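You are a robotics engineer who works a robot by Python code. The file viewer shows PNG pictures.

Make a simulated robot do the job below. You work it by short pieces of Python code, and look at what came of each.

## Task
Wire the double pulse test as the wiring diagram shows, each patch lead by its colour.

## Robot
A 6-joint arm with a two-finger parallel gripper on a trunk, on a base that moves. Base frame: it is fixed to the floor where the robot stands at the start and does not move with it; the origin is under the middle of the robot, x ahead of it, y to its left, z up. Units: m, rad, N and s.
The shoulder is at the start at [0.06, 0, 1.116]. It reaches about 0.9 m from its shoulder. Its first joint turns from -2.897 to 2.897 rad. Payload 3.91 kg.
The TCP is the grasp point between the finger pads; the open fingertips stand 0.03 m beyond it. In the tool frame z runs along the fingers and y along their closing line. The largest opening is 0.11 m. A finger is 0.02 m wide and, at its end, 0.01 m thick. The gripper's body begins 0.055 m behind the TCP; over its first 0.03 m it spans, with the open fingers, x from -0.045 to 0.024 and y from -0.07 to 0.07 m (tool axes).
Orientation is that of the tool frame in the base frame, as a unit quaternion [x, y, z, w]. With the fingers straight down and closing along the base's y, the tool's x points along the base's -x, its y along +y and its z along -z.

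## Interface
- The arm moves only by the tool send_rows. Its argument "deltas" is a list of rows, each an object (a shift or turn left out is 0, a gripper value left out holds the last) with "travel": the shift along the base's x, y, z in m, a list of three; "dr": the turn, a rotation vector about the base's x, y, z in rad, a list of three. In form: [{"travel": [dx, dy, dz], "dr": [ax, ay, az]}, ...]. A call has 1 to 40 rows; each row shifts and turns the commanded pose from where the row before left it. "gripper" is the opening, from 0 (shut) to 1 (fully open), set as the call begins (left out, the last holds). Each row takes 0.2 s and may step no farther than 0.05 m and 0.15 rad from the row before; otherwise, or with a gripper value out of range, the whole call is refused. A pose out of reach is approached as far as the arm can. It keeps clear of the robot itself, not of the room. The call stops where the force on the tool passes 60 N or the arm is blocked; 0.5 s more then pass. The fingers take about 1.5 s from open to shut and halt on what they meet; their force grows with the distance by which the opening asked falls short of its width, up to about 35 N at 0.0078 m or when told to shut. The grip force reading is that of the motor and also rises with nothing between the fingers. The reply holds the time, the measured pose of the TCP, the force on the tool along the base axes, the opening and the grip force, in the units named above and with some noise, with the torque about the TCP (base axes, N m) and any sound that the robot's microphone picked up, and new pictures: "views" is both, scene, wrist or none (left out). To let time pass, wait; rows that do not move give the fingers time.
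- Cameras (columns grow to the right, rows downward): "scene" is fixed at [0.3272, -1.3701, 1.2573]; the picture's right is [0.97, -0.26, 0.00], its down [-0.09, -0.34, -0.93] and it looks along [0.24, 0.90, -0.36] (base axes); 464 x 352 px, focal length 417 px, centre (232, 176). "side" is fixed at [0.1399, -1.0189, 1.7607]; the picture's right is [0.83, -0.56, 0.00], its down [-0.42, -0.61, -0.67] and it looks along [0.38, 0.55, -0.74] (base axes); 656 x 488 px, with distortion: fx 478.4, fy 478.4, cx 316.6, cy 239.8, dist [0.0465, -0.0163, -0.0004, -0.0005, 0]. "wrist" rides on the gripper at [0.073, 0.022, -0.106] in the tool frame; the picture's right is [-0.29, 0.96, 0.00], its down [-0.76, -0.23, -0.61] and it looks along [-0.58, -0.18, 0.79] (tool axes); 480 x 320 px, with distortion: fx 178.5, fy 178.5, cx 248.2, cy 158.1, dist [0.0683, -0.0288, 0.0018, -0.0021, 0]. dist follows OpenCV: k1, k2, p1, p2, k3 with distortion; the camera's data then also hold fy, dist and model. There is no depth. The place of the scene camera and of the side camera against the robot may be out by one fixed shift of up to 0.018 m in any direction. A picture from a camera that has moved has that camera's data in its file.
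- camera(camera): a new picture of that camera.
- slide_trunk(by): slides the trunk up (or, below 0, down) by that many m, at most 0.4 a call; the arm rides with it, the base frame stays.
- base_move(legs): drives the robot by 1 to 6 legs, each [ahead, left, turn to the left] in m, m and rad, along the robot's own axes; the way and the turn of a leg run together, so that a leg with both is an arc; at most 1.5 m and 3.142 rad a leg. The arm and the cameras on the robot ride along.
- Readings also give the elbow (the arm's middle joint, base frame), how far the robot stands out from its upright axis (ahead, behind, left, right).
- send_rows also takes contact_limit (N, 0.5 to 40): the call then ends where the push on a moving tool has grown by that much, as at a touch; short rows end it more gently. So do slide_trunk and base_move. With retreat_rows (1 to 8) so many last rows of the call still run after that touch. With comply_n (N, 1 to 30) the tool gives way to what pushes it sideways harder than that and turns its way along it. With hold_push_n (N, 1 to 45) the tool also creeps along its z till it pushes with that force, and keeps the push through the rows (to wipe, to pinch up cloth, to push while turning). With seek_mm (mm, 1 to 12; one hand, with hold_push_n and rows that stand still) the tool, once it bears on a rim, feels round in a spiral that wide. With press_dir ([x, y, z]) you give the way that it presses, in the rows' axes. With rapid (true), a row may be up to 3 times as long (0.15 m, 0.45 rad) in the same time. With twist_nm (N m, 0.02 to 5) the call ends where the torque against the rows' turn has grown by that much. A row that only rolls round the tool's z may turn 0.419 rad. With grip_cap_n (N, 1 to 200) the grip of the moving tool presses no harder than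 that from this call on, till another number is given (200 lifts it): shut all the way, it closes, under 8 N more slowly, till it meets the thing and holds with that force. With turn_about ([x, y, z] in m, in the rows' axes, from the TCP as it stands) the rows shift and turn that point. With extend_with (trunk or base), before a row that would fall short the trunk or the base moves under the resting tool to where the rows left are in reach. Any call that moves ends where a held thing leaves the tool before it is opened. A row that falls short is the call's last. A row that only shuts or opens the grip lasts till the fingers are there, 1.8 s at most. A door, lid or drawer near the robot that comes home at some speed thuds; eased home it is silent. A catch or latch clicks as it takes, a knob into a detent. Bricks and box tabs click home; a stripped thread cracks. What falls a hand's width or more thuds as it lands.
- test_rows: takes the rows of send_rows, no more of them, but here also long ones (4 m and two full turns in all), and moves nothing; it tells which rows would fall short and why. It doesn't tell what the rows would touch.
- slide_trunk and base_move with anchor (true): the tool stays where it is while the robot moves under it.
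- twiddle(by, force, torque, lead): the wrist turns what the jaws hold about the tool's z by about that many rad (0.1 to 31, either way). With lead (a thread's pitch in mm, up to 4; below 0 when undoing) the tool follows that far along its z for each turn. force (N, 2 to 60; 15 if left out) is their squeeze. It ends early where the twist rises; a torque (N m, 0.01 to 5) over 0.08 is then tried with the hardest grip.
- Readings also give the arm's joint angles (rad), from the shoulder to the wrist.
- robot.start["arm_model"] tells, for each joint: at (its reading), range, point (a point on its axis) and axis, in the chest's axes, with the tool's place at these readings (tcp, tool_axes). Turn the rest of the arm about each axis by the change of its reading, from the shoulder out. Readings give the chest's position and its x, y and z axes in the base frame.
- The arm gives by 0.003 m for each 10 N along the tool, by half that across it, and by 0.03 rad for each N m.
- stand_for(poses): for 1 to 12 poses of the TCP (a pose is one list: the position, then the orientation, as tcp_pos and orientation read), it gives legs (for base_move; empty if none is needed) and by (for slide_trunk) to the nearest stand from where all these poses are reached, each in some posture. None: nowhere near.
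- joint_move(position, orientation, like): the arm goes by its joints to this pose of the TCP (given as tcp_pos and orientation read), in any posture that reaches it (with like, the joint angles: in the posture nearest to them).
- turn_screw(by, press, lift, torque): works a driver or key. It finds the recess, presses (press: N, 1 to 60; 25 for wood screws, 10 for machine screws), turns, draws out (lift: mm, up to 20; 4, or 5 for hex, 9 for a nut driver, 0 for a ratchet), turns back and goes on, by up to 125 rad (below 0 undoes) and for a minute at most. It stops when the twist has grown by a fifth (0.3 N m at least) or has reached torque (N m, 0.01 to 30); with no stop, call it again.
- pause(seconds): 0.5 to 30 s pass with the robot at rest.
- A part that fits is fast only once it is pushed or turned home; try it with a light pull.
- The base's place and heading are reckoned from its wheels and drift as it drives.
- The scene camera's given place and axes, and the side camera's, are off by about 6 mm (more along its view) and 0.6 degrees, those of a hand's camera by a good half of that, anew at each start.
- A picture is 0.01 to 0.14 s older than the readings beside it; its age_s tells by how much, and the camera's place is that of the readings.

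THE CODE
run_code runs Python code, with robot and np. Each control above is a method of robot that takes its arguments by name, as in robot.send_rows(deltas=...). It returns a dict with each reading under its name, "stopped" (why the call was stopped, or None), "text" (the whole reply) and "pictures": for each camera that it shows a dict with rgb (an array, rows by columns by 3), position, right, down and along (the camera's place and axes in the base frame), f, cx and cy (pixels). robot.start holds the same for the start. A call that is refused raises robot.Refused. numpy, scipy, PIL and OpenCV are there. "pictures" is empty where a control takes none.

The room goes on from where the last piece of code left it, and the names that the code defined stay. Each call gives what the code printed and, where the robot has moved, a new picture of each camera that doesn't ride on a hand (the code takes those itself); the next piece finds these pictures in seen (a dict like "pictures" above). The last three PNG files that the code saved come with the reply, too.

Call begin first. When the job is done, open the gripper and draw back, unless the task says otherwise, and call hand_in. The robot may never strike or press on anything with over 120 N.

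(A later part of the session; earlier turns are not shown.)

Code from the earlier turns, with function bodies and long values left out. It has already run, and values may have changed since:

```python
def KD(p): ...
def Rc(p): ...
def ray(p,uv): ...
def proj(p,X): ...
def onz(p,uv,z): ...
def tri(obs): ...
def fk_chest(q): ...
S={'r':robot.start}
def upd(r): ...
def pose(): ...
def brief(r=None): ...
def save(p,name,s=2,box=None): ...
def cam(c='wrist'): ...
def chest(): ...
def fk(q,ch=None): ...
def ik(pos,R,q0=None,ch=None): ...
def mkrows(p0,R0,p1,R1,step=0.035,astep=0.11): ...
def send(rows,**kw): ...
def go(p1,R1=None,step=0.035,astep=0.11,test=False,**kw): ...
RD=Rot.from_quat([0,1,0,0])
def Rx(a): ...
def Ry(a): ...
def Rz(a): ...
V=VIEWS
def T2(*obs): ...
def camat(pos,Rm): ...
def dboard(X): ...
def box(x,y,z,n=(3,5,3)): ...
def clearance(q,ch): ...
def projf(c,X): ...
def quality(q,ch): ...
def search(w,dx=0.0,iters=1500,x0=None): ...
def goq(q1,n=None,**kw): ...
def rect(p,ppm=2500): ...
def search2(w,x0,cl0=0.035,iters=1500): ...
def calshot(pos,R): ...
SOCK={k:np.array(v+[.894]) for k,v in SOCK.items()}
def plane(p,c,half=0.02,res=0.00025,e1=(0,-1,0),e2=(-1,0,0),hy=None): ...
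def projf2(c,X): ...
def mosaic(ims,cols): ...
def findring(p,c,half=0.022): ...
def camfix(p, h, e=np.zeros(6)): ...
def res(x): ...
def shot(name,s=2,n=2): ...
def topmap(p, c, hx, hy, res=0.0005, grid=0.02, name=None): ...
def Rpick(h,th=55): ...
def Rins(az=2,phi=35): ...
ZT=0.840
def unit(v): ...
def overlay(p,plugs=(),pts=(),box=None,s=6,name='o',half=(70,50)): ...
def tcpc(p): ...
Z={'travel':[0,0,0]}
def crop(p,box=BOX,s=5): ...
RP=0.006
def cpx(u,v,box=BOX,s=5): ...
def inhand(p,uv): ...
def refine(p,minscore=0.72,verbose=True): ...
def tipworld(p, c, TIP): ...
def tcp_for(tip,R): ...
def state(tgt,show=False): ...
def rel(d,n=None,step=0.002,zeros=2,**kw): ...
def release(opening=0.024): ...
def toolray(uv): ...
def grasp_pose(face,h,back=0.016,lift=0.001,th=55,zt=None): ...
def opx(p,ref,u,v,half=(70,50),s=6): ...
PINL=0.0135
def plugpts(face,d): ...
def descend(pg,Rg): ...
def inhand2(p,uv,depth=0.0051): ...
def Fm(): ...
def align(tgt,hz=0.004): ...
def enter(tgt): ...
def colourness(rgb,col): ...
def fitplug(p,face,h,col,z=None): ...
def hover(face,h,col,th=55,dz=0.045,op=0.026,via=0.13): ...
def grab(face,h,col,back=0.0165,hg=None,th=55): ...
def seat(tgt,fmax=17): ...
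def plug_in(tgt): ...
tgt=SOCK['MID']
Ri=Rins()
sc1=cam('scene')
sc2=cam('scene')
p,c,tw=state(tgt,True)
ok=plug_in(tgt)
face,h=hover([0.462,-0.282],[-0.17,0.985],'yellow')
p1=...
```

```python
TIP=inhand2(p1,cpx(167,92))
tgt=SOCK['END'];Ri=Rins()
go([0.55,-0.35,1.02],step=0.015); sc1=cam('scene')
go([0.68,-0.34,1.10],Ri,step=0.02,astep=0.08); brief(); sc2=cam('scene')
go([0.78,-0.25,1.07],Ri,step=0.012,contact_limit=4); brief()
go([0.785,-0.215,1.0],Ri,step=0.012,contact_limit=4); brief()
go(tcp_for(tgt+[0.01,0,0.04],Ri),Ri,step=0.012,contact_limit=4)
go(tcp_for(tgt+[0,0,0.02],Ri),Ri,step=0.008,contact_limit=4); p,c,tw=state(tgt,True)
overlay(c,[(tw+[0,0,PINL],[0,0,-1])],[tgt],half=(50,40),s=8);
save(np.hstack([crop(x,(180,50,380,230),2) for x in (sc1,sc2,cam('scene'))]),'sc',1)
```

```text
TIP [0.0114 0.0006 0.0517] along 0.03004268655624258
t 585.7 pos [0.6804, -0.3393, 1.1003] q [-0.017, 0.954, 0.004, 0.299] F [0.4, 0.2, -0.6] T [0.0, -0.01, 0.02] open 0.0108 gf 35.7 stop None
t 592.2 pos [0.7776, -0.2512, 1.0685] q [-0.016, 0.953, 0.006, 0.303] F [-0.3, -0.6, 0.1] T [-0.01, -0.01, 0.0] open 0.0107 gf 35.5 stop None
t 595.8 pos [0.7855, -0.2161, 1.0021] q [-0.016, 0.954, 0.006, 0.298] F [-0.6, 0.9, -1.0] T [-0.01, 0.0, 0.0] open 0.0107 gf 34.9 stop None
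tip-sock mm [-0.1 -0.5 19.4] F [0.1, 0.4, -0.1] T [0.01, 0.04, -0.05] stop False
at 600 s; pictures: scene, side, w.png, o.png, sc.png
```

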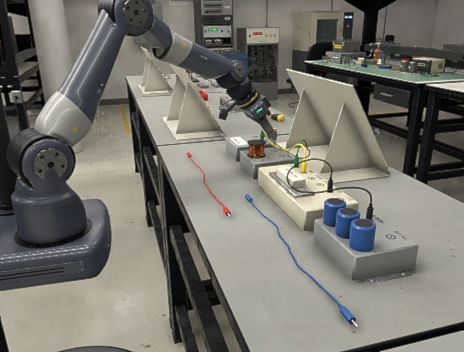

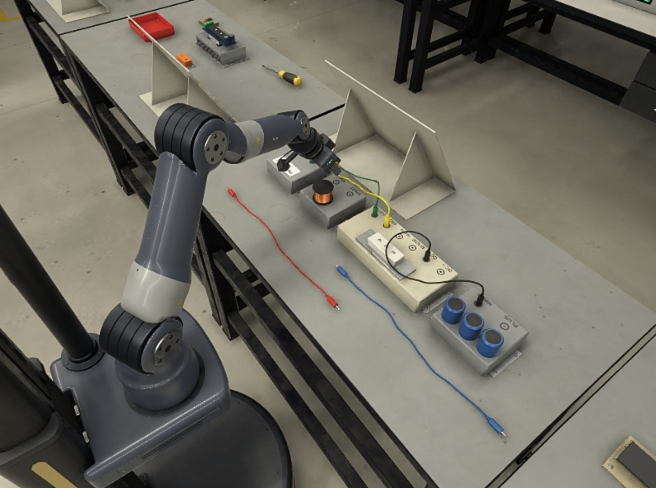

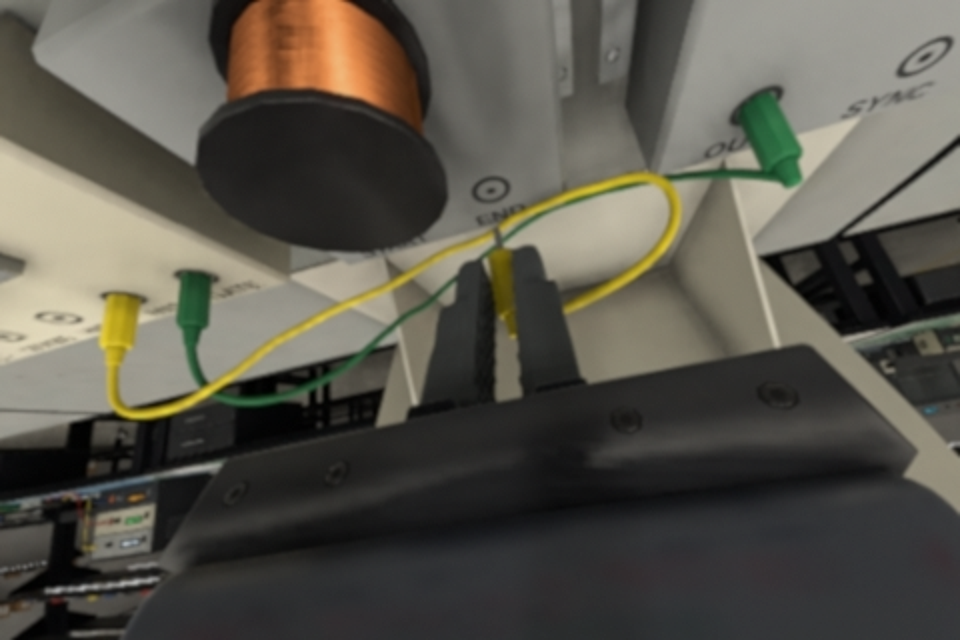

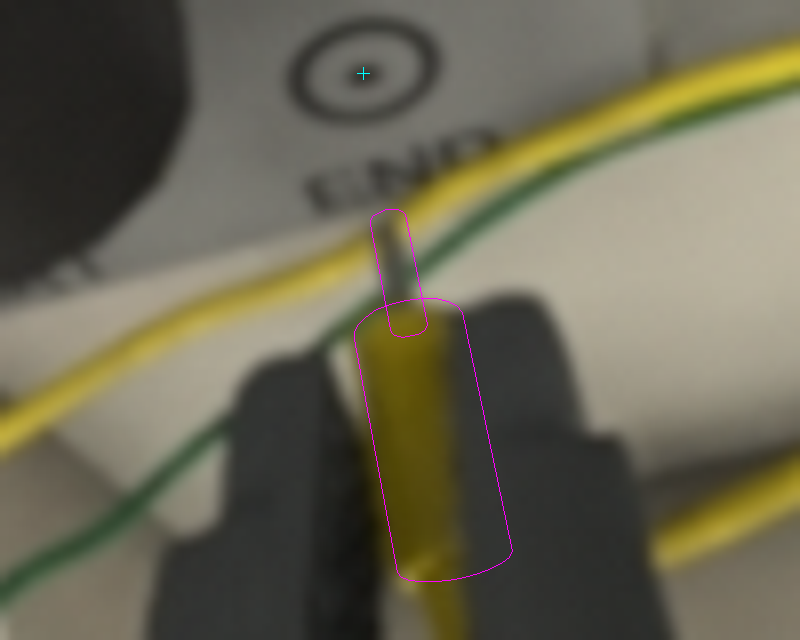

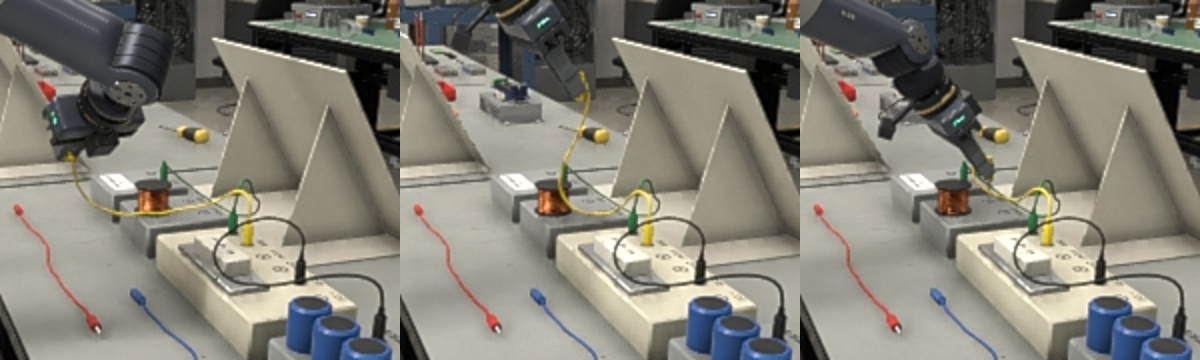

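```python
print(align(tgt)); save(crop(V['w'],(190,70,350,180),6),'m',1)
```

```text
tip-sock mm [-0.1 -0.5 19.4] F [0.1, 0.4, -0.1] T [0.01, 0.04, -0.05] stop False
tip-sock mm [-0.4 -0.5  7.2] F [-0.1, 0.6, -0.2] T [-0.01, -0.02, 0.02] stop False
tip-sock mm [-1.2  0.7  4.4] F [-0.3, -0.1, 0.5] T [0.0, 0.0, 0.02] stop False
tip-sock mm [-0.6 -0.3  4.2] F [-0.5, 0.6, -0.3] T [-0.02, 0.02, -0.03] stop False
True
at 603 s; pictures: scene, side, m.png
```

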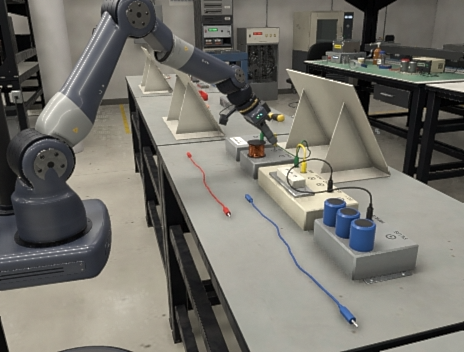

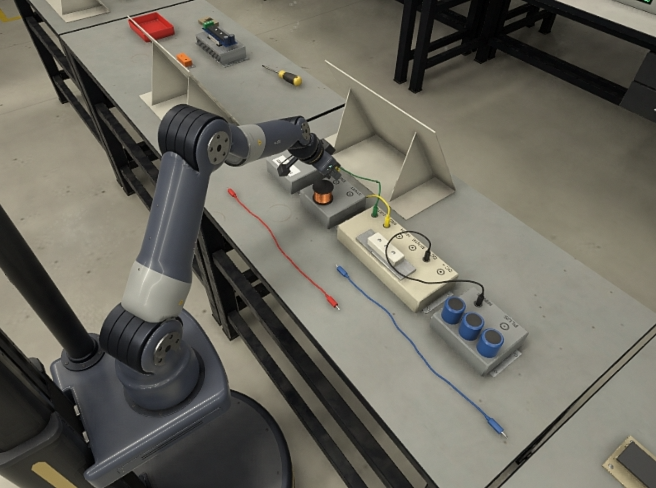

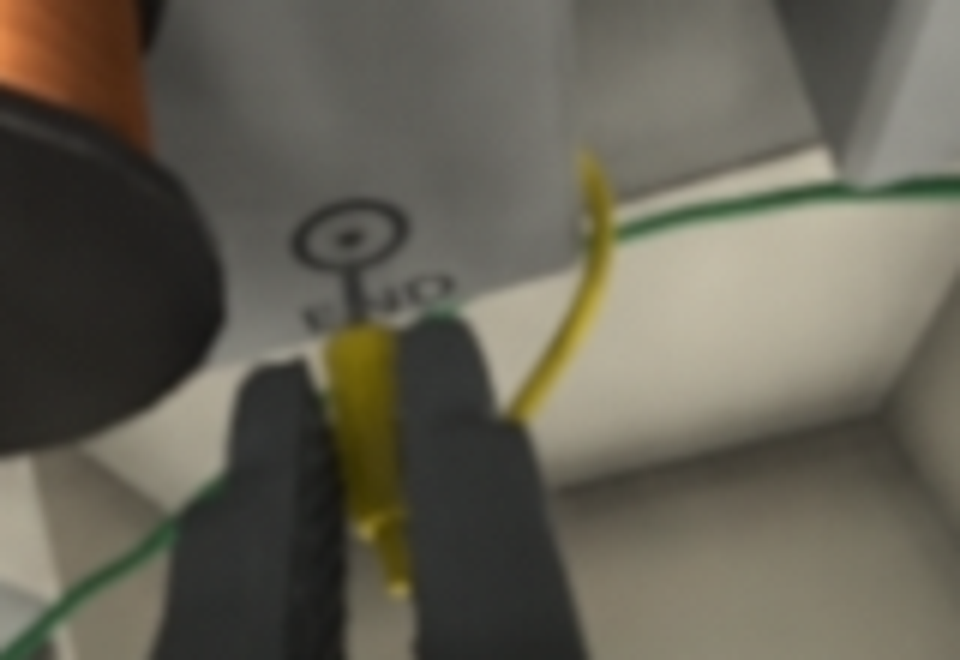

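```python
ok=plug_in(tgt); print(ok)
if ok:
    release(0.022); shot('w')
    go([0.66,-0.36,1.10],Rz(17)*RD); send([Z]*3,gripper=1); p=shot('w2')
```

```text
tip-sock mm [-0.6 -0.3  4.2] F [-0.5, 0.6, -0.3] T [-0.02, 0.02, -0.03] stop False
tip-sock mm [ 1.2 -0.2  7.2] F [-0.2, 1.2, -0.3] T [-0.01, -0.04, 0.01] stop False
tip-sock mm [1.5 1.1 3.6] F [0.3, -0.2, 1.2] T [0.01, 0.05, -0.01] stop False
tip-sock mm [-2.3  0.4  4.7] F [-0.6, -0.4, -0.4] T [-0.02, 0.01, 0.03] stop False
tip-sock mm [-0.6  0.1  2.9] F [0.1, -0.1, 0.5] T [-0.03, 0.0, 0.03] stop False
tip-sock mm [-1.  -0.2  1.9] F [0.1, 1.0, -0.3] T [-0.01, 0.03, 0.03] stop False
tip-sock mm [-1.3  0.5 -0.3] F [0.1, 0.2, 0.3] T [0.0, -0.01, 0.0] stop False
tip-sock mm [-0.5  0.7 -2.2] F [-1.3, 1.7, 0.0] T [0.05, 0.07, -0.02] stop False
tip-sock mm [-1.   0.7 -3.7] F [-1.5, 0.6, 3.1] T [0.04, 0.04, 0.03] stop False
tip-sock mm [-0.7  0.4 -5.8] F [-1.7, 1.6, 2.8] T [0.01, 0.01, 0.04] stop False
tip-sock mm [-1.2  1.1 -7.2] F [-0.1, 1.9, 4.5] T [0.11, -0.12, 0.08] stop False
tip-sock mm [-1.1  1.3 -6.9] F [-0.6, 0.4, 6.0] T [0.03, -0.16, 0.01] stop False
tip-sock mm [-0.8  1.3 -8.2] F [0.5, 0.1, 9.3] T [0.03, -0.19, 0.0] stop False
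tip-sock mm [-0.3  1.2 -9.4] F [-0.7, -0.1, 11.7] T [0.01, -0.22, -0.01] stop False
tip-sock mm [ -0.8   1.6 -12.2] F [-1.4, 1.0, 8.7] T [0.05, -0.11, 0.02] stop False
tip-sock mm [ -0.2   0.8 -13.8] F [0.6, 0.9, 9.3] T [0.02, -0.21, 0.01] stop False
tip-sock mm [ -0.7   1.3 -14.8] F [-2.3, -0.2, 15.2] T [-0.04, -0.19, -0.02] stop False
tip-sock mm [ -1.1   0.7 -14. ] F [-0.9, -1.7, 17.1] T [-0.04, -0.26, 0.0] stop False
tip-sock mm [  0.1   1.1 -13.5] F [-0.7, 1.3, 19.0] T [0.01, -0.35, 0.0] stop False
-- unload
tip-sock mm [ -0.3   0.5 -13.9] F [1.4, 3.3, 15.0] T [0.09, -0.31, 0.04] stop False
tip-sock mm [  0.1   0.6 -13.8] F [0.6, 1.4, 9.7] T [0.06, -0.22, 0.01] stop False
tip-sock mm [ -0.3   0.8 -12.7] F [0.8, 1.1, 5.3] T [0.02, -0.16, 0.03] stop False
tip-sock mm [ -0.3   0.8 -12.7] F [3.4, 0.8, 2.8] T [0.05, -0.19, 0.03] stop False
tip-sock mm [  0.1   1.1 -13.5] F [1.5, 2.3, -0.4] T [0.1, -0.12, 0.06] stop False
tip-sock mm [ -0.6   1.6 -13.5] F [0.9, 1.0, -2.7] T [0.02, -0.06, 0.02] stop False
tip-sock mm [ -0.8   1.3 -13.2] F [0.0, -2.5, -4.9] T [-0.12, 0.08, -0.06] stop False
tip-sock mm [ -1.8   2.9 -13.9] F [1.1, -0.7, -0.8] T [-0.04, -0.02, -0.03] stop False
depths 0.0135001856814021 0.013194045321806014
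True
t 637.5 pos [0.7336, -0.2335, 0.9246] q [-0.02, 0.953, 0.004, 0.301] F [0.3, 0.2, -0.3] T [0.02, 0.01, 0.0] open 0.0218 gf 0.1 stop None
t 640.1 pos [0.711, -0.2347, 0.9569] q [-0.02, 0.953, 0.004, 0.301] F [0.6, 0.1, -0.3] T [-0.03, 0.01, -0.01] open 0.0218 gf 0.2 stop None
at 645 s; pictures: scene, side, m.png, w.png, w2.png
```

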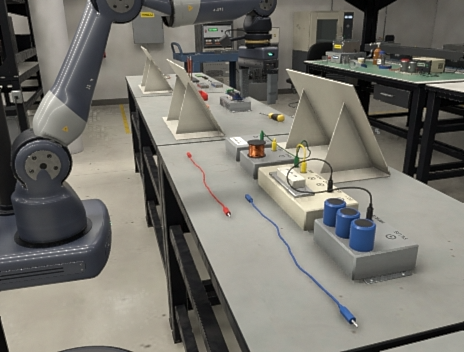

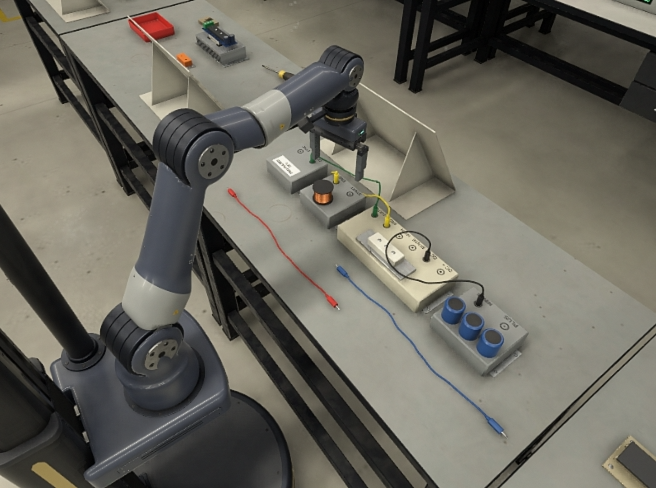

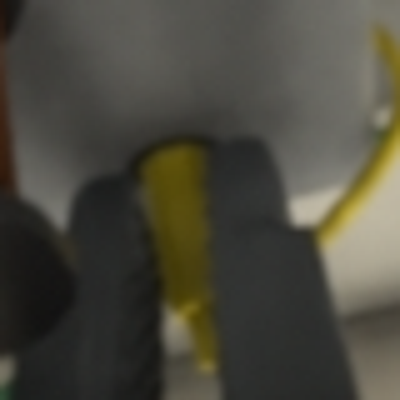

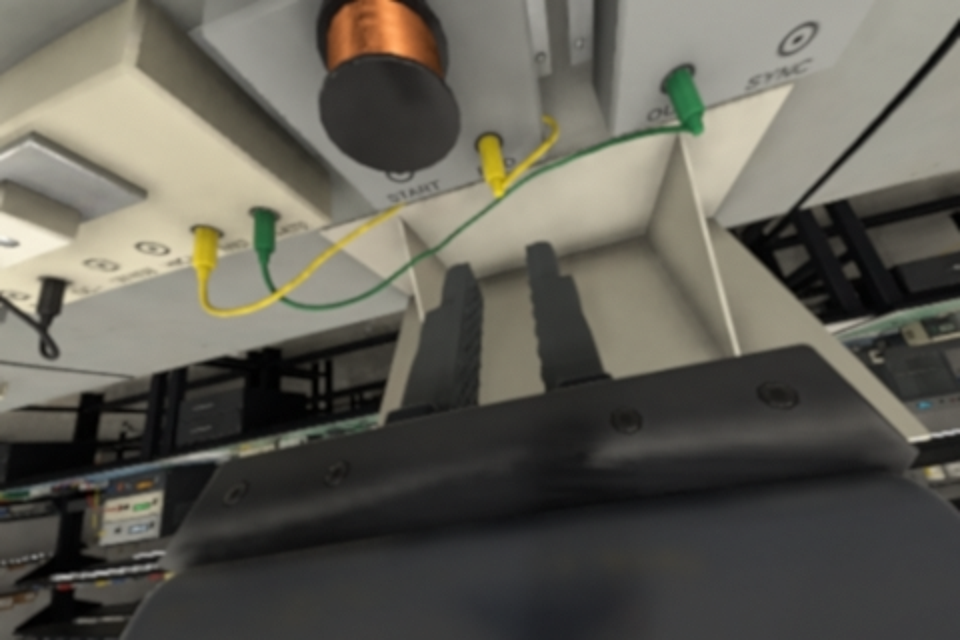

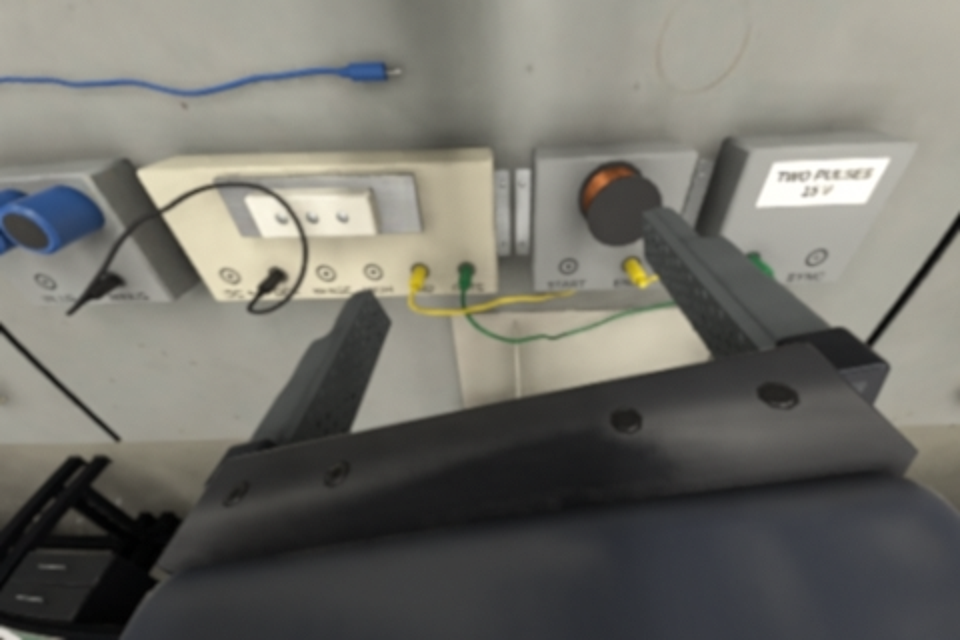

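```python
go([0.55,-0.48,1.08],Rz(70)*RD)
face,h=hover([0.534,-0.540],[0.01,-1],'red')
if np.linalg.norm(face[:2]-[0.534,-0.540])<0.005: p1=grab(face,h,'red',back=0.017)
```

```text
t 654.4 pos [0.532, -0.5042, 0.9113] q [0.629, -0.623, 0.33, 0.327] F [-0.6, 1.3, -0.3] T [-0.01, 0.01, -0.01] open 0.0265 gf 0.2 stop None
fit [ 0.5329 -0.5379  0.846 ] [ 0.0335 -0.9994  0.    ]
fit [ 0.5327 -0.5371  0.846 ] [ 0.0393 -0.9992  0.    ]
corr [-0.0006 -0.0001  0.    ]
touch dz [-0.0002  0.0024 -0.0021] True
t 662.5 pos [0.5313, -0.5017, 0.8667] q [0.638, -0.615, 0.332, 0.323] F [-0.8, -0.4, -0.4] T [0.01, -0.01, 0.02] open 0.0107 gf 34.6 stop None
at 664 s; pictures: scene, side, w.png, o.png, m.png
```

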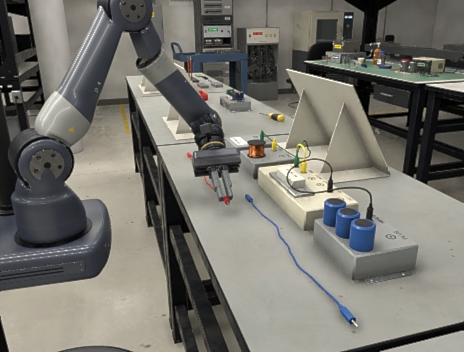

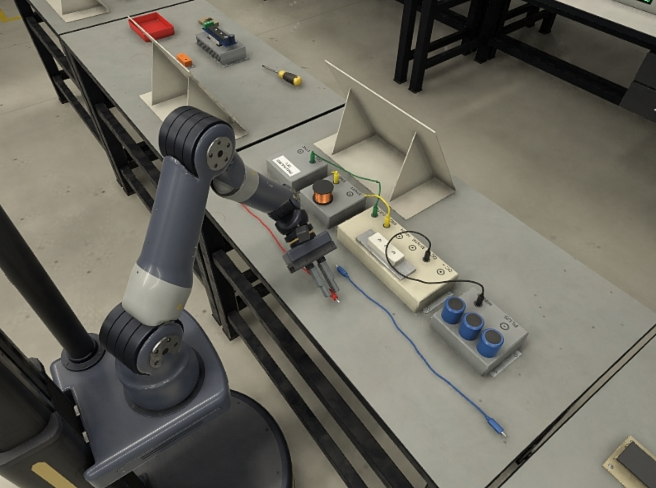

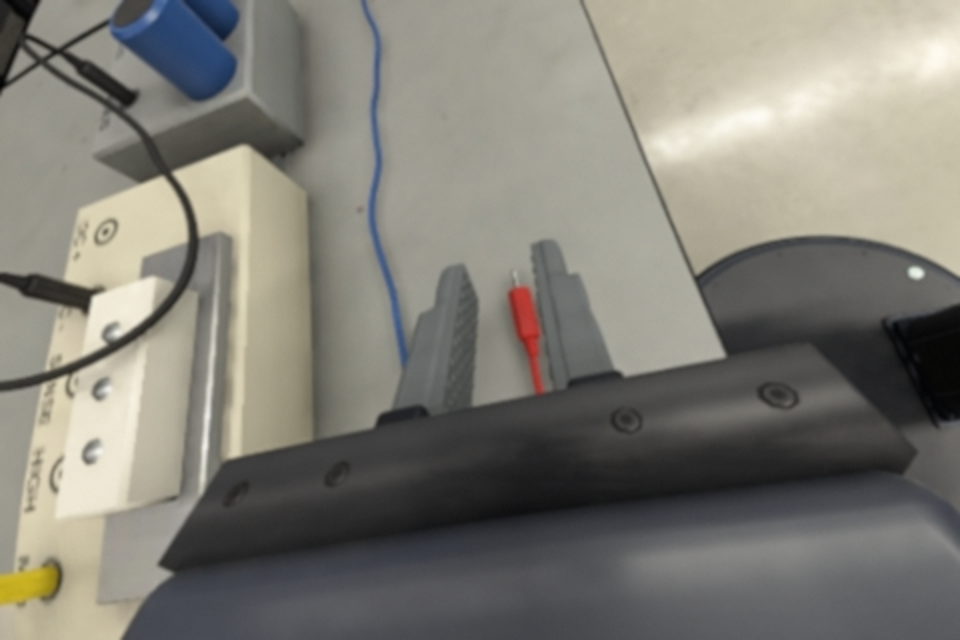

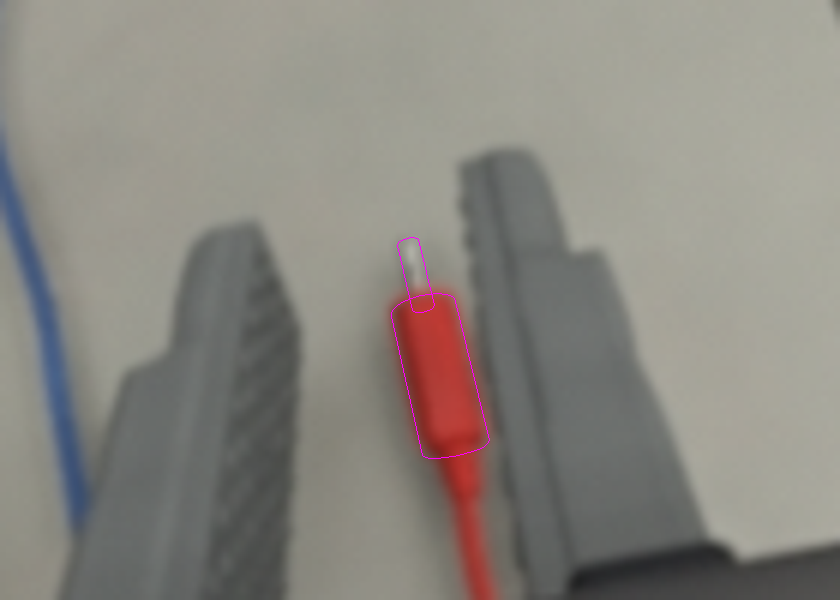

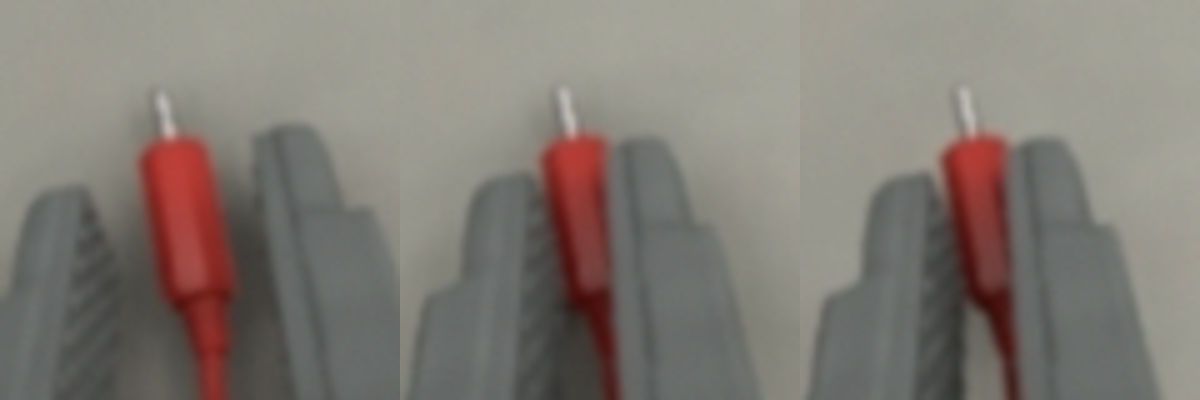

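```python
TIP=inhand2(p1,cpx(162,85))
tgt=SOCK['DC+'];Ri=Rins()
print(go([0.52,-0.905,0.90],step=0.02,test=True))
go([0.52,-0.905,0.90],step=0.012); brief(); sc1=cam('scene')
go([0.54,-0.82,1.0],step=0.02)
go([0.64,-0.68,1.05],Ri,step=0.02,astep=0.08); brief(); sc2=cam('scene')
go(tcp_for(tgt+[0,0,0.10],Ri),Ri,step=0.012,contact_limit=5)
go(tcp_for(tgt+[0,0,0.02],Ri),Ri,step=0.008,contact_limit=4); p,c,tw=state(tgt,True)
overlay(c,[(tw+[0,0,PINL],[0,0,-1])],[tgt],half=(50,40),s=8);
save(np.hstack([crop(x,(180,100,420,340),2) for x in (sc1,sc2,cam('scene'))]),'sc',1)
```

```text
TIP [ 0.0124 -0.      0.053 ] along 0.03169496788691081
every row is in reach
t 671.7 pos [0.5202, -0.9072, 0.8997] q [0.638, -0.615, 0.332, 0.323] F [-0.3, -0.1, -0.7] T [-0.01, -0.01, 0.0] open 0.0107 gf 35.1 stop None
t 679.4 pos [0.6416, -0.6775, 1.0501] q [-0.015, 0.953, 0.007, 0.304] F [-0.2, 0.3, 0.0] T [0.0, -0.03, 0.02] open 0.0107 gf 34.7 stop None
tip-sock mm [-0.3  0.9 22.3] F [-0.2, 0.5, 0.2] T [0.02, -0.02, -0.04] stop False
at 689 s; pictures: scene, side, w.png, o.png, sc.png
```

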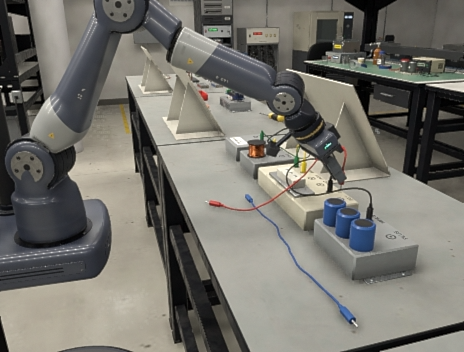

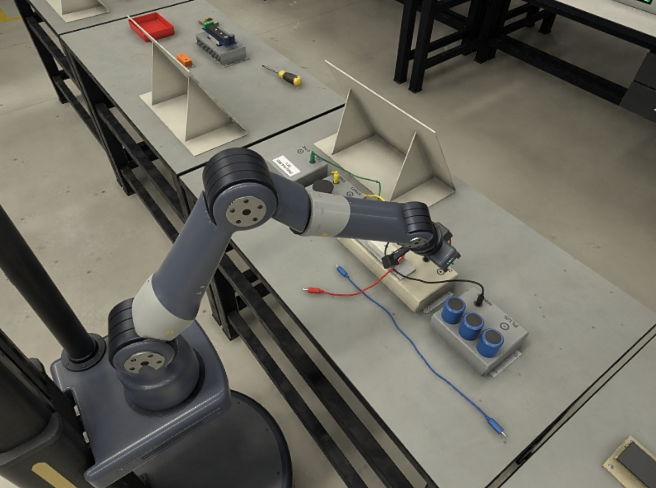

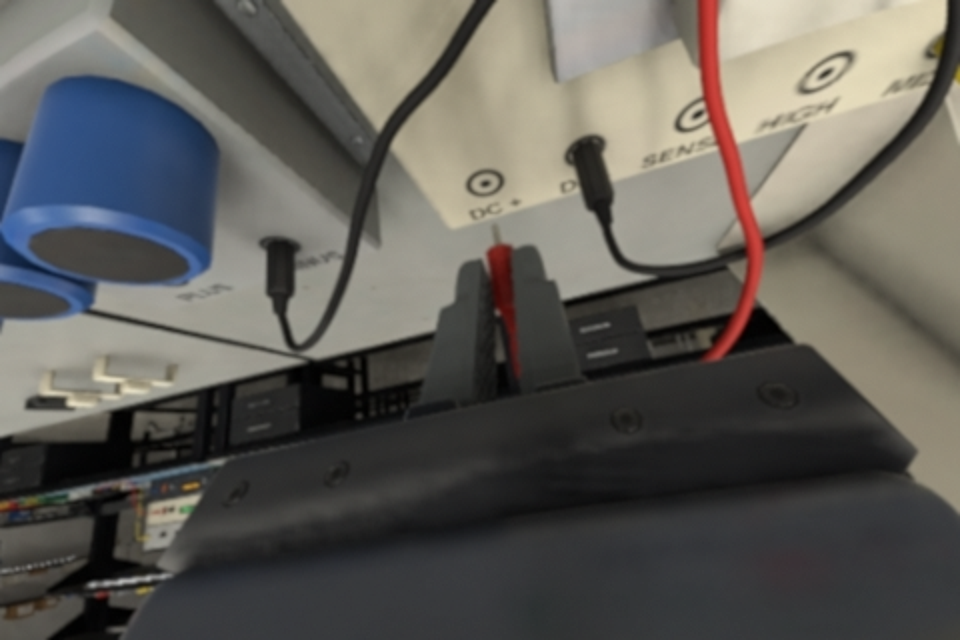

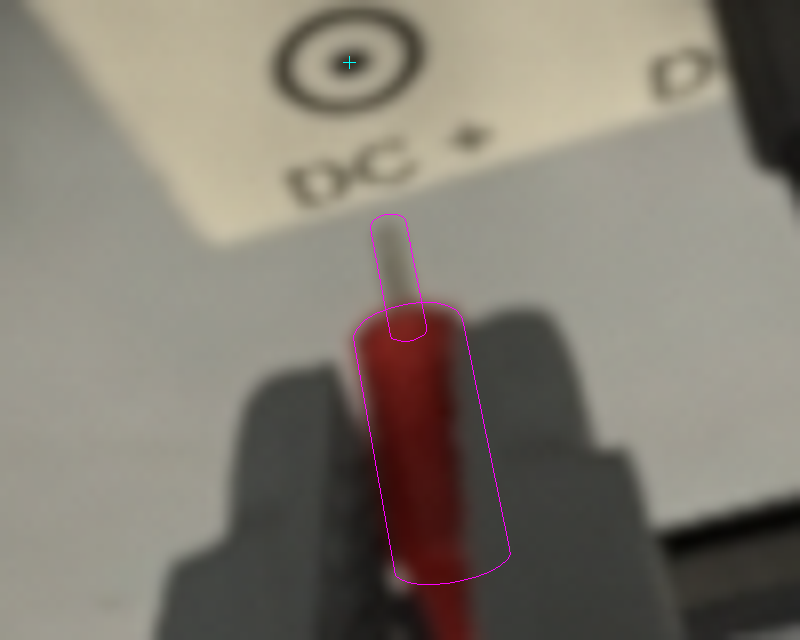

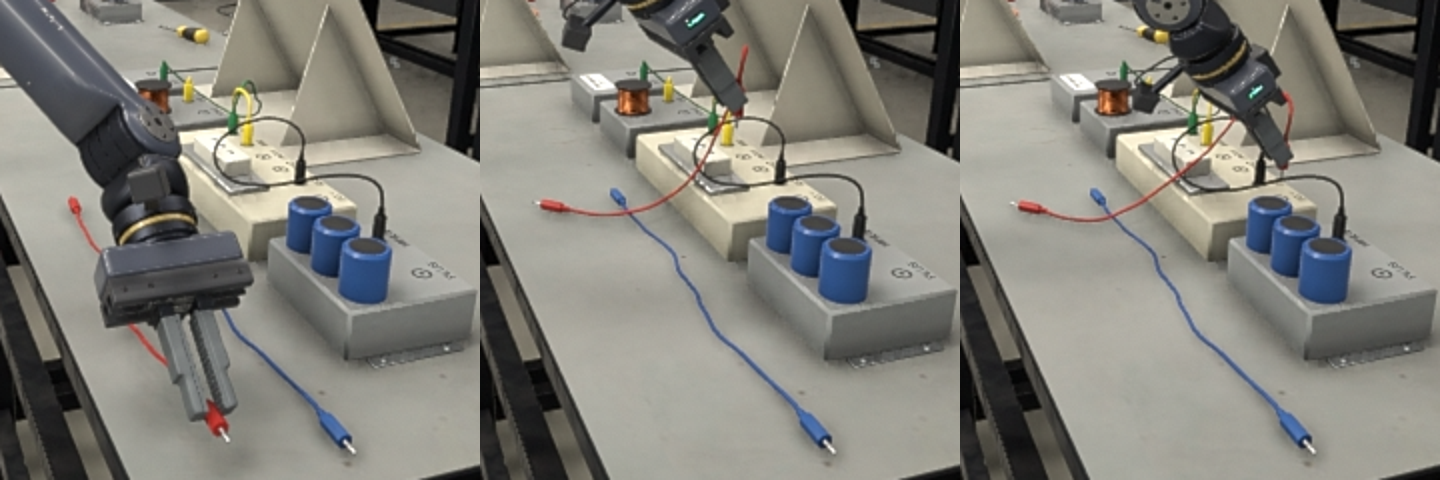

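```python
ok=plug_in(tgt); print(ok)
if ok:
    release(0.022); shot('w')
    go([0.58,-0.54,1.09],Rz(17)*Ry(12)*RD); send([Z]*3,gripper=1); p=shot('w2',s=0); topmap(p,[0.57,-0.54,0.846],0.13,0.2,res=0.0004,grid=0.04,name='t');
```

```text
tip-sock mm [-0.3  0.9 22.3] F [-0.2, 0.5, 0.2] T [0.02, -0.02, -0.04] stop False
tip-sock mm [-0.8 -0.1  8.2] F [-0.4, -0.1, -0.8] T [-0.01, 0.0, -0.03] stop False
tip-sock mm [0.3 0.2 3.8] F [-0.3, -0.2, 0.1] T [0.0, -0.01, -0.01] stop False
tip-sock mm [0.2 0.5 3.9] F [0.0, -0.3, 0.4] T [-0.01, 0.03, 0.01] stop False
tip-sock mm [-0.4  0.2  1.6] F [0.2, 1.1, 0.5] T [0.01, -0.01, 0.0] stop False
tip-sock mm [-0.8 -0.1  0. ] F [0.5, -0.3, 0.8] T [0.0, 0.03, -0.07] stop False
tip-sock mm [-0.4  0.1 -2. ] F [-0.4, -0.7, 0.5] T [-0.06, 0.03, -0.01] stop False
tip-sock mm [-0.3  0.2 -3.9] F [-0.5, -0.7, 3.0] T [-0.05, -0.05, -0.01] stop False
tip-sock mm [-0.1  0.4 -6.4] F [-1.5, -0.5, 2.7] T [0.01, 0.01, -0.01] stop False
tip-sock mm [-1.3 -0.3 -6.4] F [-1.8, 0.2, 5.3] T [0.02, 0.04, -0.01] stop False
tip-sock mm [-1.3 -1.3 -7.3] F [-2.2, 0.3, 8.2] T [0.03, -0.04, -0.02] stop False
tip-sock mm [-1.5  0.3 -8.1] F [-0.9, -0.6, 8.6] T [0.01, -0.15, 0.01] stop False
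tip-sock mm [-1.2 -0.1 -9.7] F [-1.0, 0.6, 10.8] T [0.0, -0.2, -0.04] stop False
tip-sock mm [ -0.9  -1.3 -13.2] F [0.3, 0.4, 8.7] T [0.06, -0.2, -0.03] stop False
tip-sock mm [ -1.   -1.3 -13.4] F [-1.1, 0.0, 10.1] T [0.03, -0.18, 0.02] stop False
tip-sock mm [  0.1  -0.5 -12.6] F [-2.4, 0.1, 16.2] T [0.01, -0.16, 0.01] stop False
tip-sock mm [ -0.5  -0.5 -13.8] F [-1.9, 1.2, 17.2] T [0.04, -0.23, 0.01] stop False
-- unload
tip-sock mm [ -0.8  -1.2 -14.6] F [-0.9, -0.1, 11.9] T [0.03, -0.17, 0.04] stop False
tip-sock mm [  0.   -0.3 -13.9] F [0.9, -0.5, 7.4] T [-0.06, -0.17, 0.0] stop False
tip-sock mm [ -0.9  -0.2 -13.3] F [0.0, 0.3, 5.0] T [0.03, -0.18, 0.03] stop False
tip-sock mm [ -0.2  -1.  -12.9] F [0.5, -1.1, 1.9] T [-0.05, -0.11, 0.01] stop False
tip-sock mm [ -0.5  -0.7 -13.3] F [1.0, -0.8, 0.1] T [-0.03, -0.06, -0.05] stop False
tip-sock mm [ -0.5  -0.7 -13.4] F [-0.2, -1.0, -0.5] T [-0.03, -0.04, -0.03] stop False
tip-sock mm [ -1.   1. -13.] F [-0.5, -2.0, -3.1] T [-0.06, 0.04, -0.04] stop False
tip-sock mm [ -1.4   0.6 -13. ] F [0.2, -0.8, 1.6] T [-0.03, -0.04, -0.04] stop False
depths 0.013794588045597411 0.012958757376842045
True
t 721.2 pos [0.7475, -0.6232, 0.9266] q [-0.016, 0.953, 0.002, 0.301] F [-0.5, -0.7, -0.3] T [-0.01, 0.02, 0.02] open 0.0215 gf 0.0 stop None
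t 723.8 pos [0.7264, -0.6251, 0.9592] q [-0.016, 0.953, 0.002, 0.301] F [0.1, 0.1, 0.4] T [-0.02, -0.01, -0.03] open 0.0215 gf 0.1 stop None
at 729 s; pictures: scene, side, m.png, w.png, t.png
```

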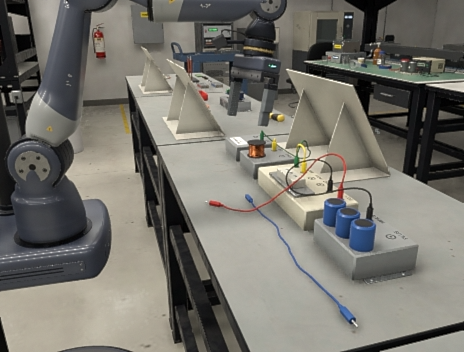

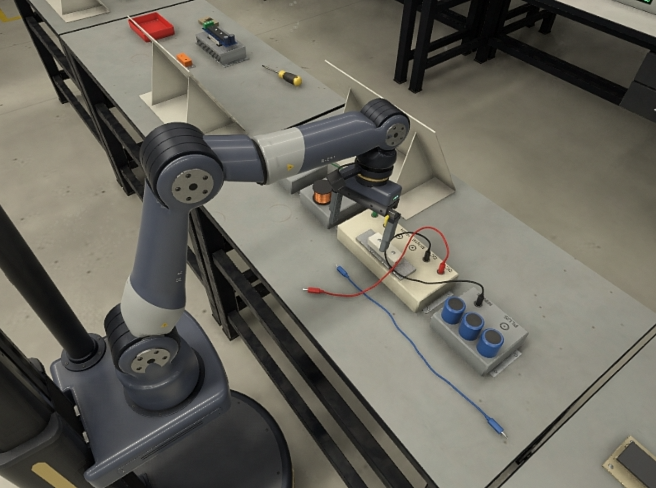

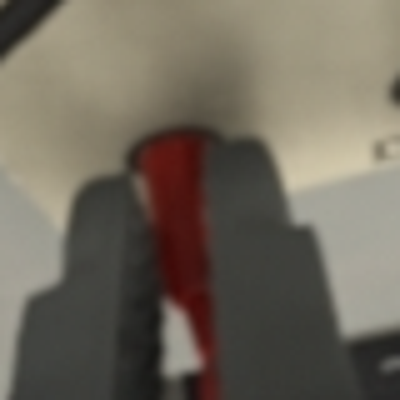

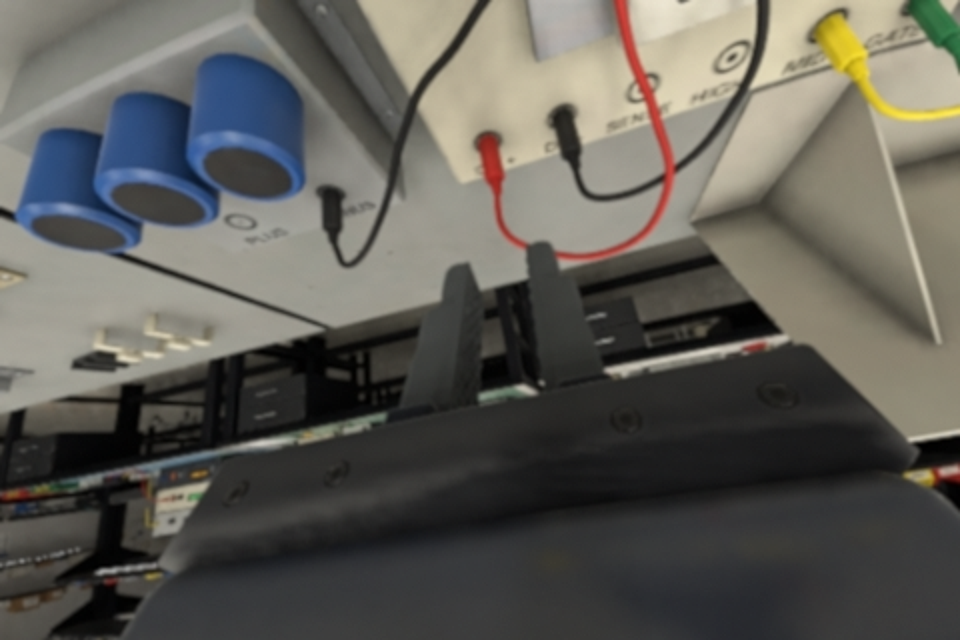

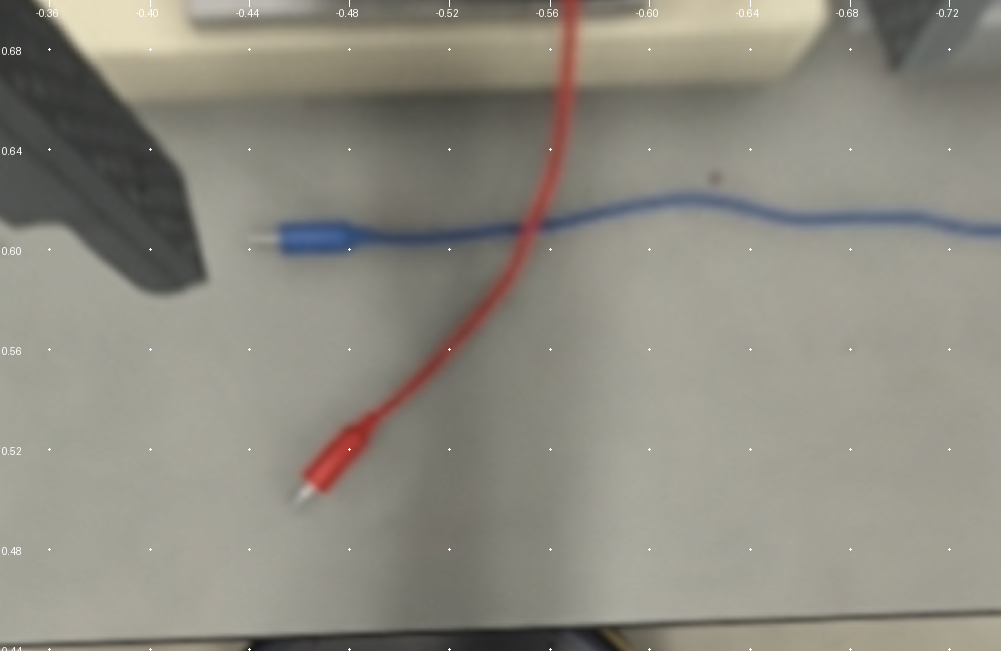

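```python
for a in (50,45,40):
    hh=[-np.sin(np.radians(a)),np.cos(np.radians(a))]
    pg,Rg=grasp_pose([0.506,-0.4665],hh)
    q,e=ik(pg,Rg,[0,.7,0,1.6,1.2,1.2,.6]);print(a,q.round(2),round(e,4),fk(q)[2][[3,5,6]].round(3).tolist())
    print((pg+Rg.apply([[-.045,s*.053,z] for s in(-1,1) for z in(-.055,-.085,-.11)])).round(3).tolist())
pg,Rg=grasp_pose([0.506,-0.4665],[-.77,.64]); print(go(pg+[0,0,0.13],Rg,test=True))
```

```text
50 [0.23 1.   0.   1.25 0.38 1.79 0.36] 0.0 [[0.425, -0.539, 1.218], [0.661, -0.597, 0.984], [0.617, -0.56, 0.944]]
[[0.553, -0.575, 0.861], [0.572, -0.591, 0.878], [0.587, -0.604, 0.893], [0.621, -0.494, 0.861], [0.64, -0.51, 0.878], [0.656, -0.523, 0.893]]
45 [0.26 0.98 0.   1.29 0.42 1.75 0.4 ] 0.0 [[0.419, -0.546, 1.222], [0.649, -0.61, 0.984], [0.609, -0.569, 0.944]]
[[0.543, -0.579, 0.861], [0.561, -0.596, 0.878], [0.575, -0.611, 0.893], [0.618, -0.504, 0.861], [0.636, -0.521, 0.878], [0.65, -0.536, 0.893]]
40 [0.29 0.96 0.   1.32 0.47 1.71 0.43] 0.0 [[0.413, -0.553, 1.227], [0.636, -0.622, 0.984], [0.599, -0.578, 0.944]]
[[0.533, -0.582, 0.861], [0.549, -0.6, 0.878], [0.562, -0.616, 0.893], [0.615, -0.513, 0.861], [0.63, -0.532, 0.878], [0.644, -0.548, 0.893]]
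would fall short: row 10 (row 10: joint 5 at its end (1 is at the shoulder); short by 0.007 m and 0.105 rad; the last pose is in reach with the trunk moved by 0.05 m; with extend_with the robot looks for a place from which the rows are in reach)
at 729 s; pictures: scene, side
```

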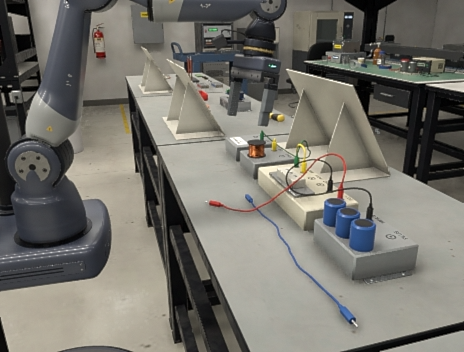

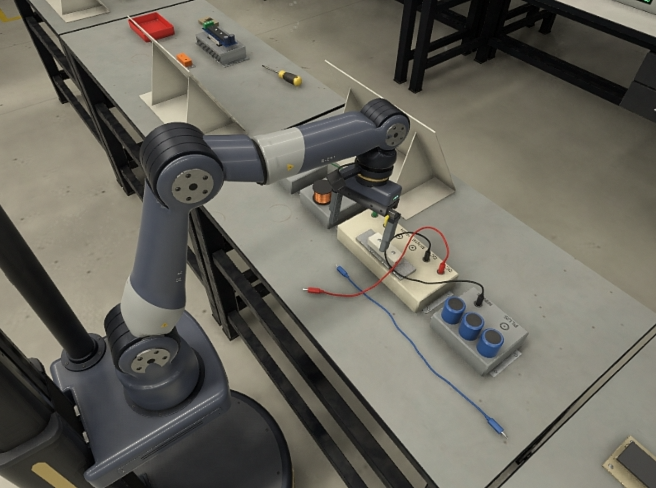

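```python
upd(robot.slide_trunk(by=0.05))
hg=unit([-.707,.707,0]); face=np.array([0.506,-0.4665,ZT+RP]); h=unit([-.77,.64,0])
pg,Rg=grasp_pose(face,hg)
go(pg+[0,0,0.14],Rpick(hg,35),gripper=0.028/0.11)
print(go(pg+[0,0,0.045],Rg,test=True))
go(pg+[0,0,0.045],Rg,step=0.012,contact_limit=4); brief(); print(S['r']['joint angles'])
p=shot('w'); face,h=fitplug(p,face,h,'red'); overlay(p,[(face,h)]);
save(crop(cam('scene'),(160,90,400,270),4),'sc',1)
```

```text
every row is in reach
t 737.1 pos [0.5336, -0.4902, 0.9135] q [0.341, 0.819, 0.179, -0.424] F [-0.8, 0.4, 0.6] T [0.04, 0.0, 0.0] open 0.0278 gf 0.1 stop None
[0.258, 0.988, 0.0, 1.281, 0.426, 1.744, 0.393]
fit [ 0.5079 -0.4666  0.846 ] [-0.7395  0.6732  0.    ]
at 737 s; pictures: scene, side, w.png, o.png, sc.png
```

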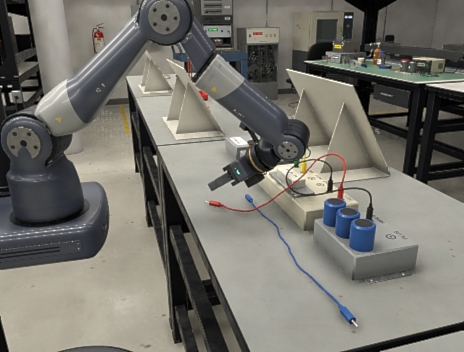

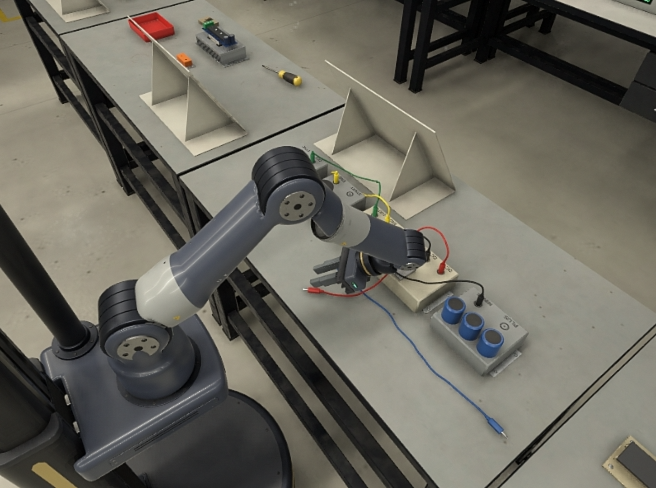

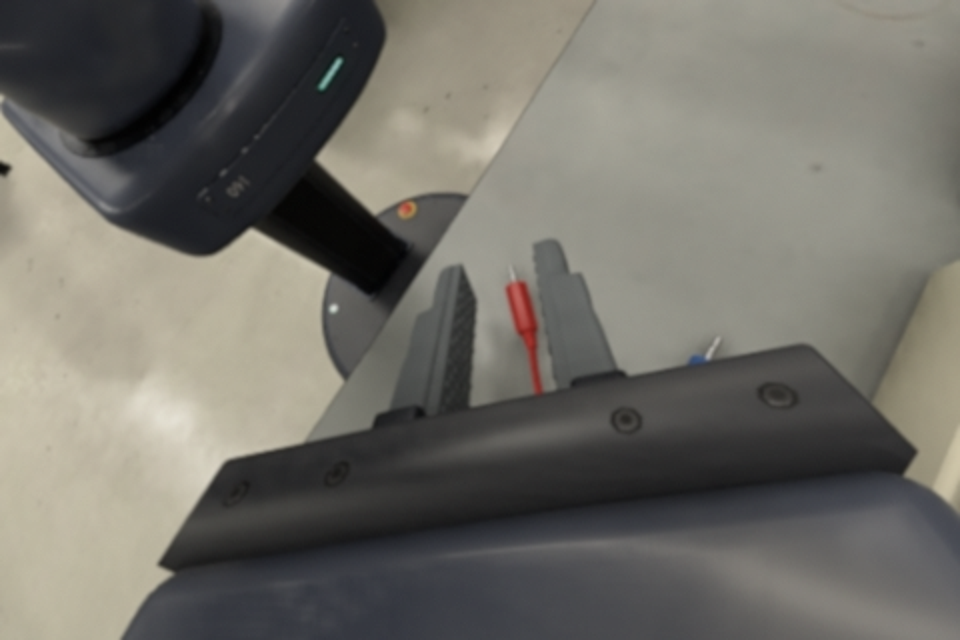

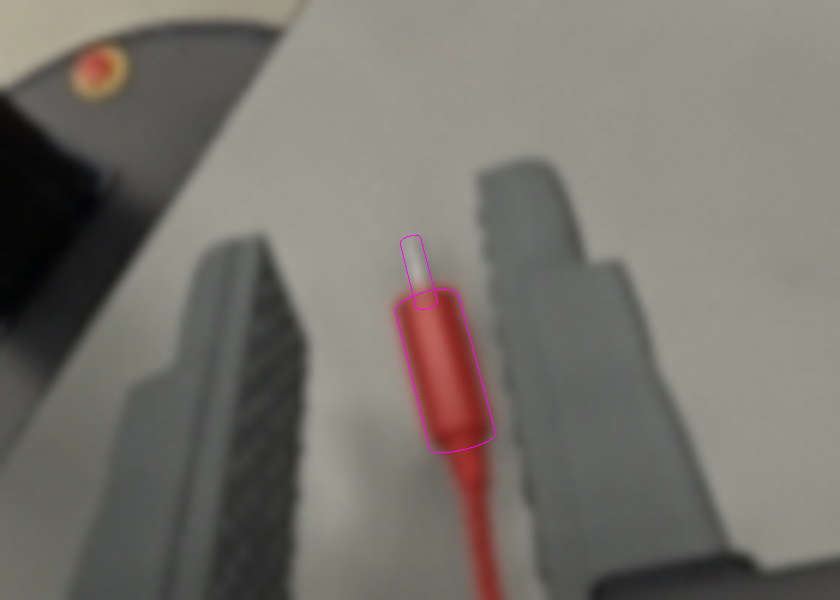

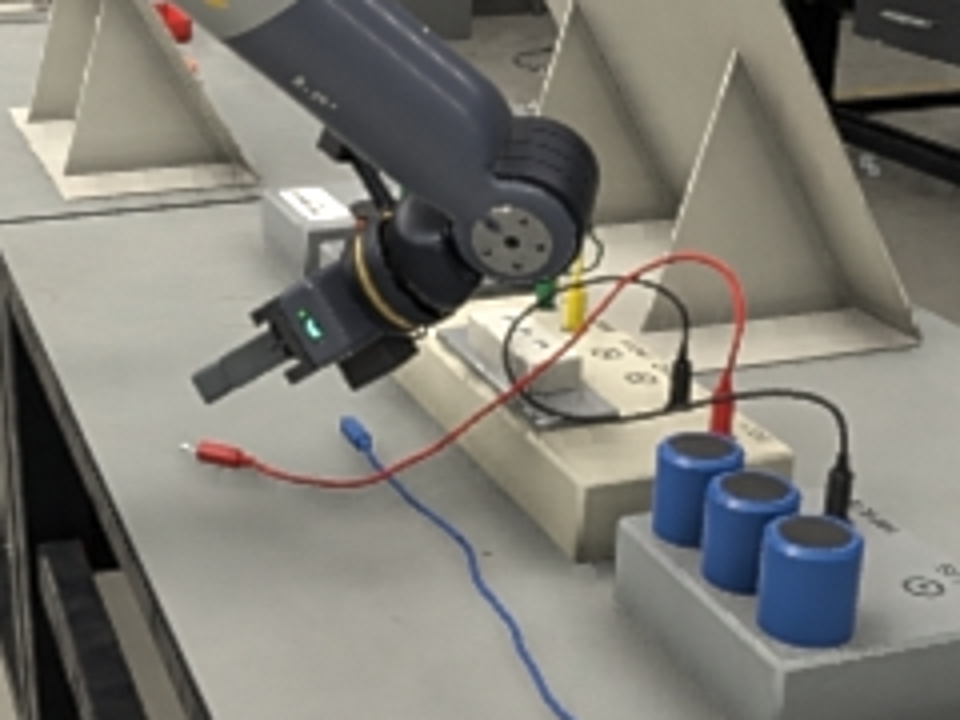

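```python
p1=grab(face,h,'red',back=0.017,hg=[-.72,.694,0])
```

```text
fit [ 0.5069 -0.4667  0.846 ] [-0.7463  0.6656  0.    ]
corr [-0.0015  0.0019  0.    ]
touch dz [-0.0019  0.002  -0.0008] True
t 745.0 pos [0.5324, -0.4897, 0.8674] q [0.329, 0.824, 0.17, -0.429] F [0.2, -0.8, 0.2] T [-0.02, 0.01, 0.01] open 0.0109 gf 34.9 stop None
at 747 s; pictures: scene, side, m.png
```

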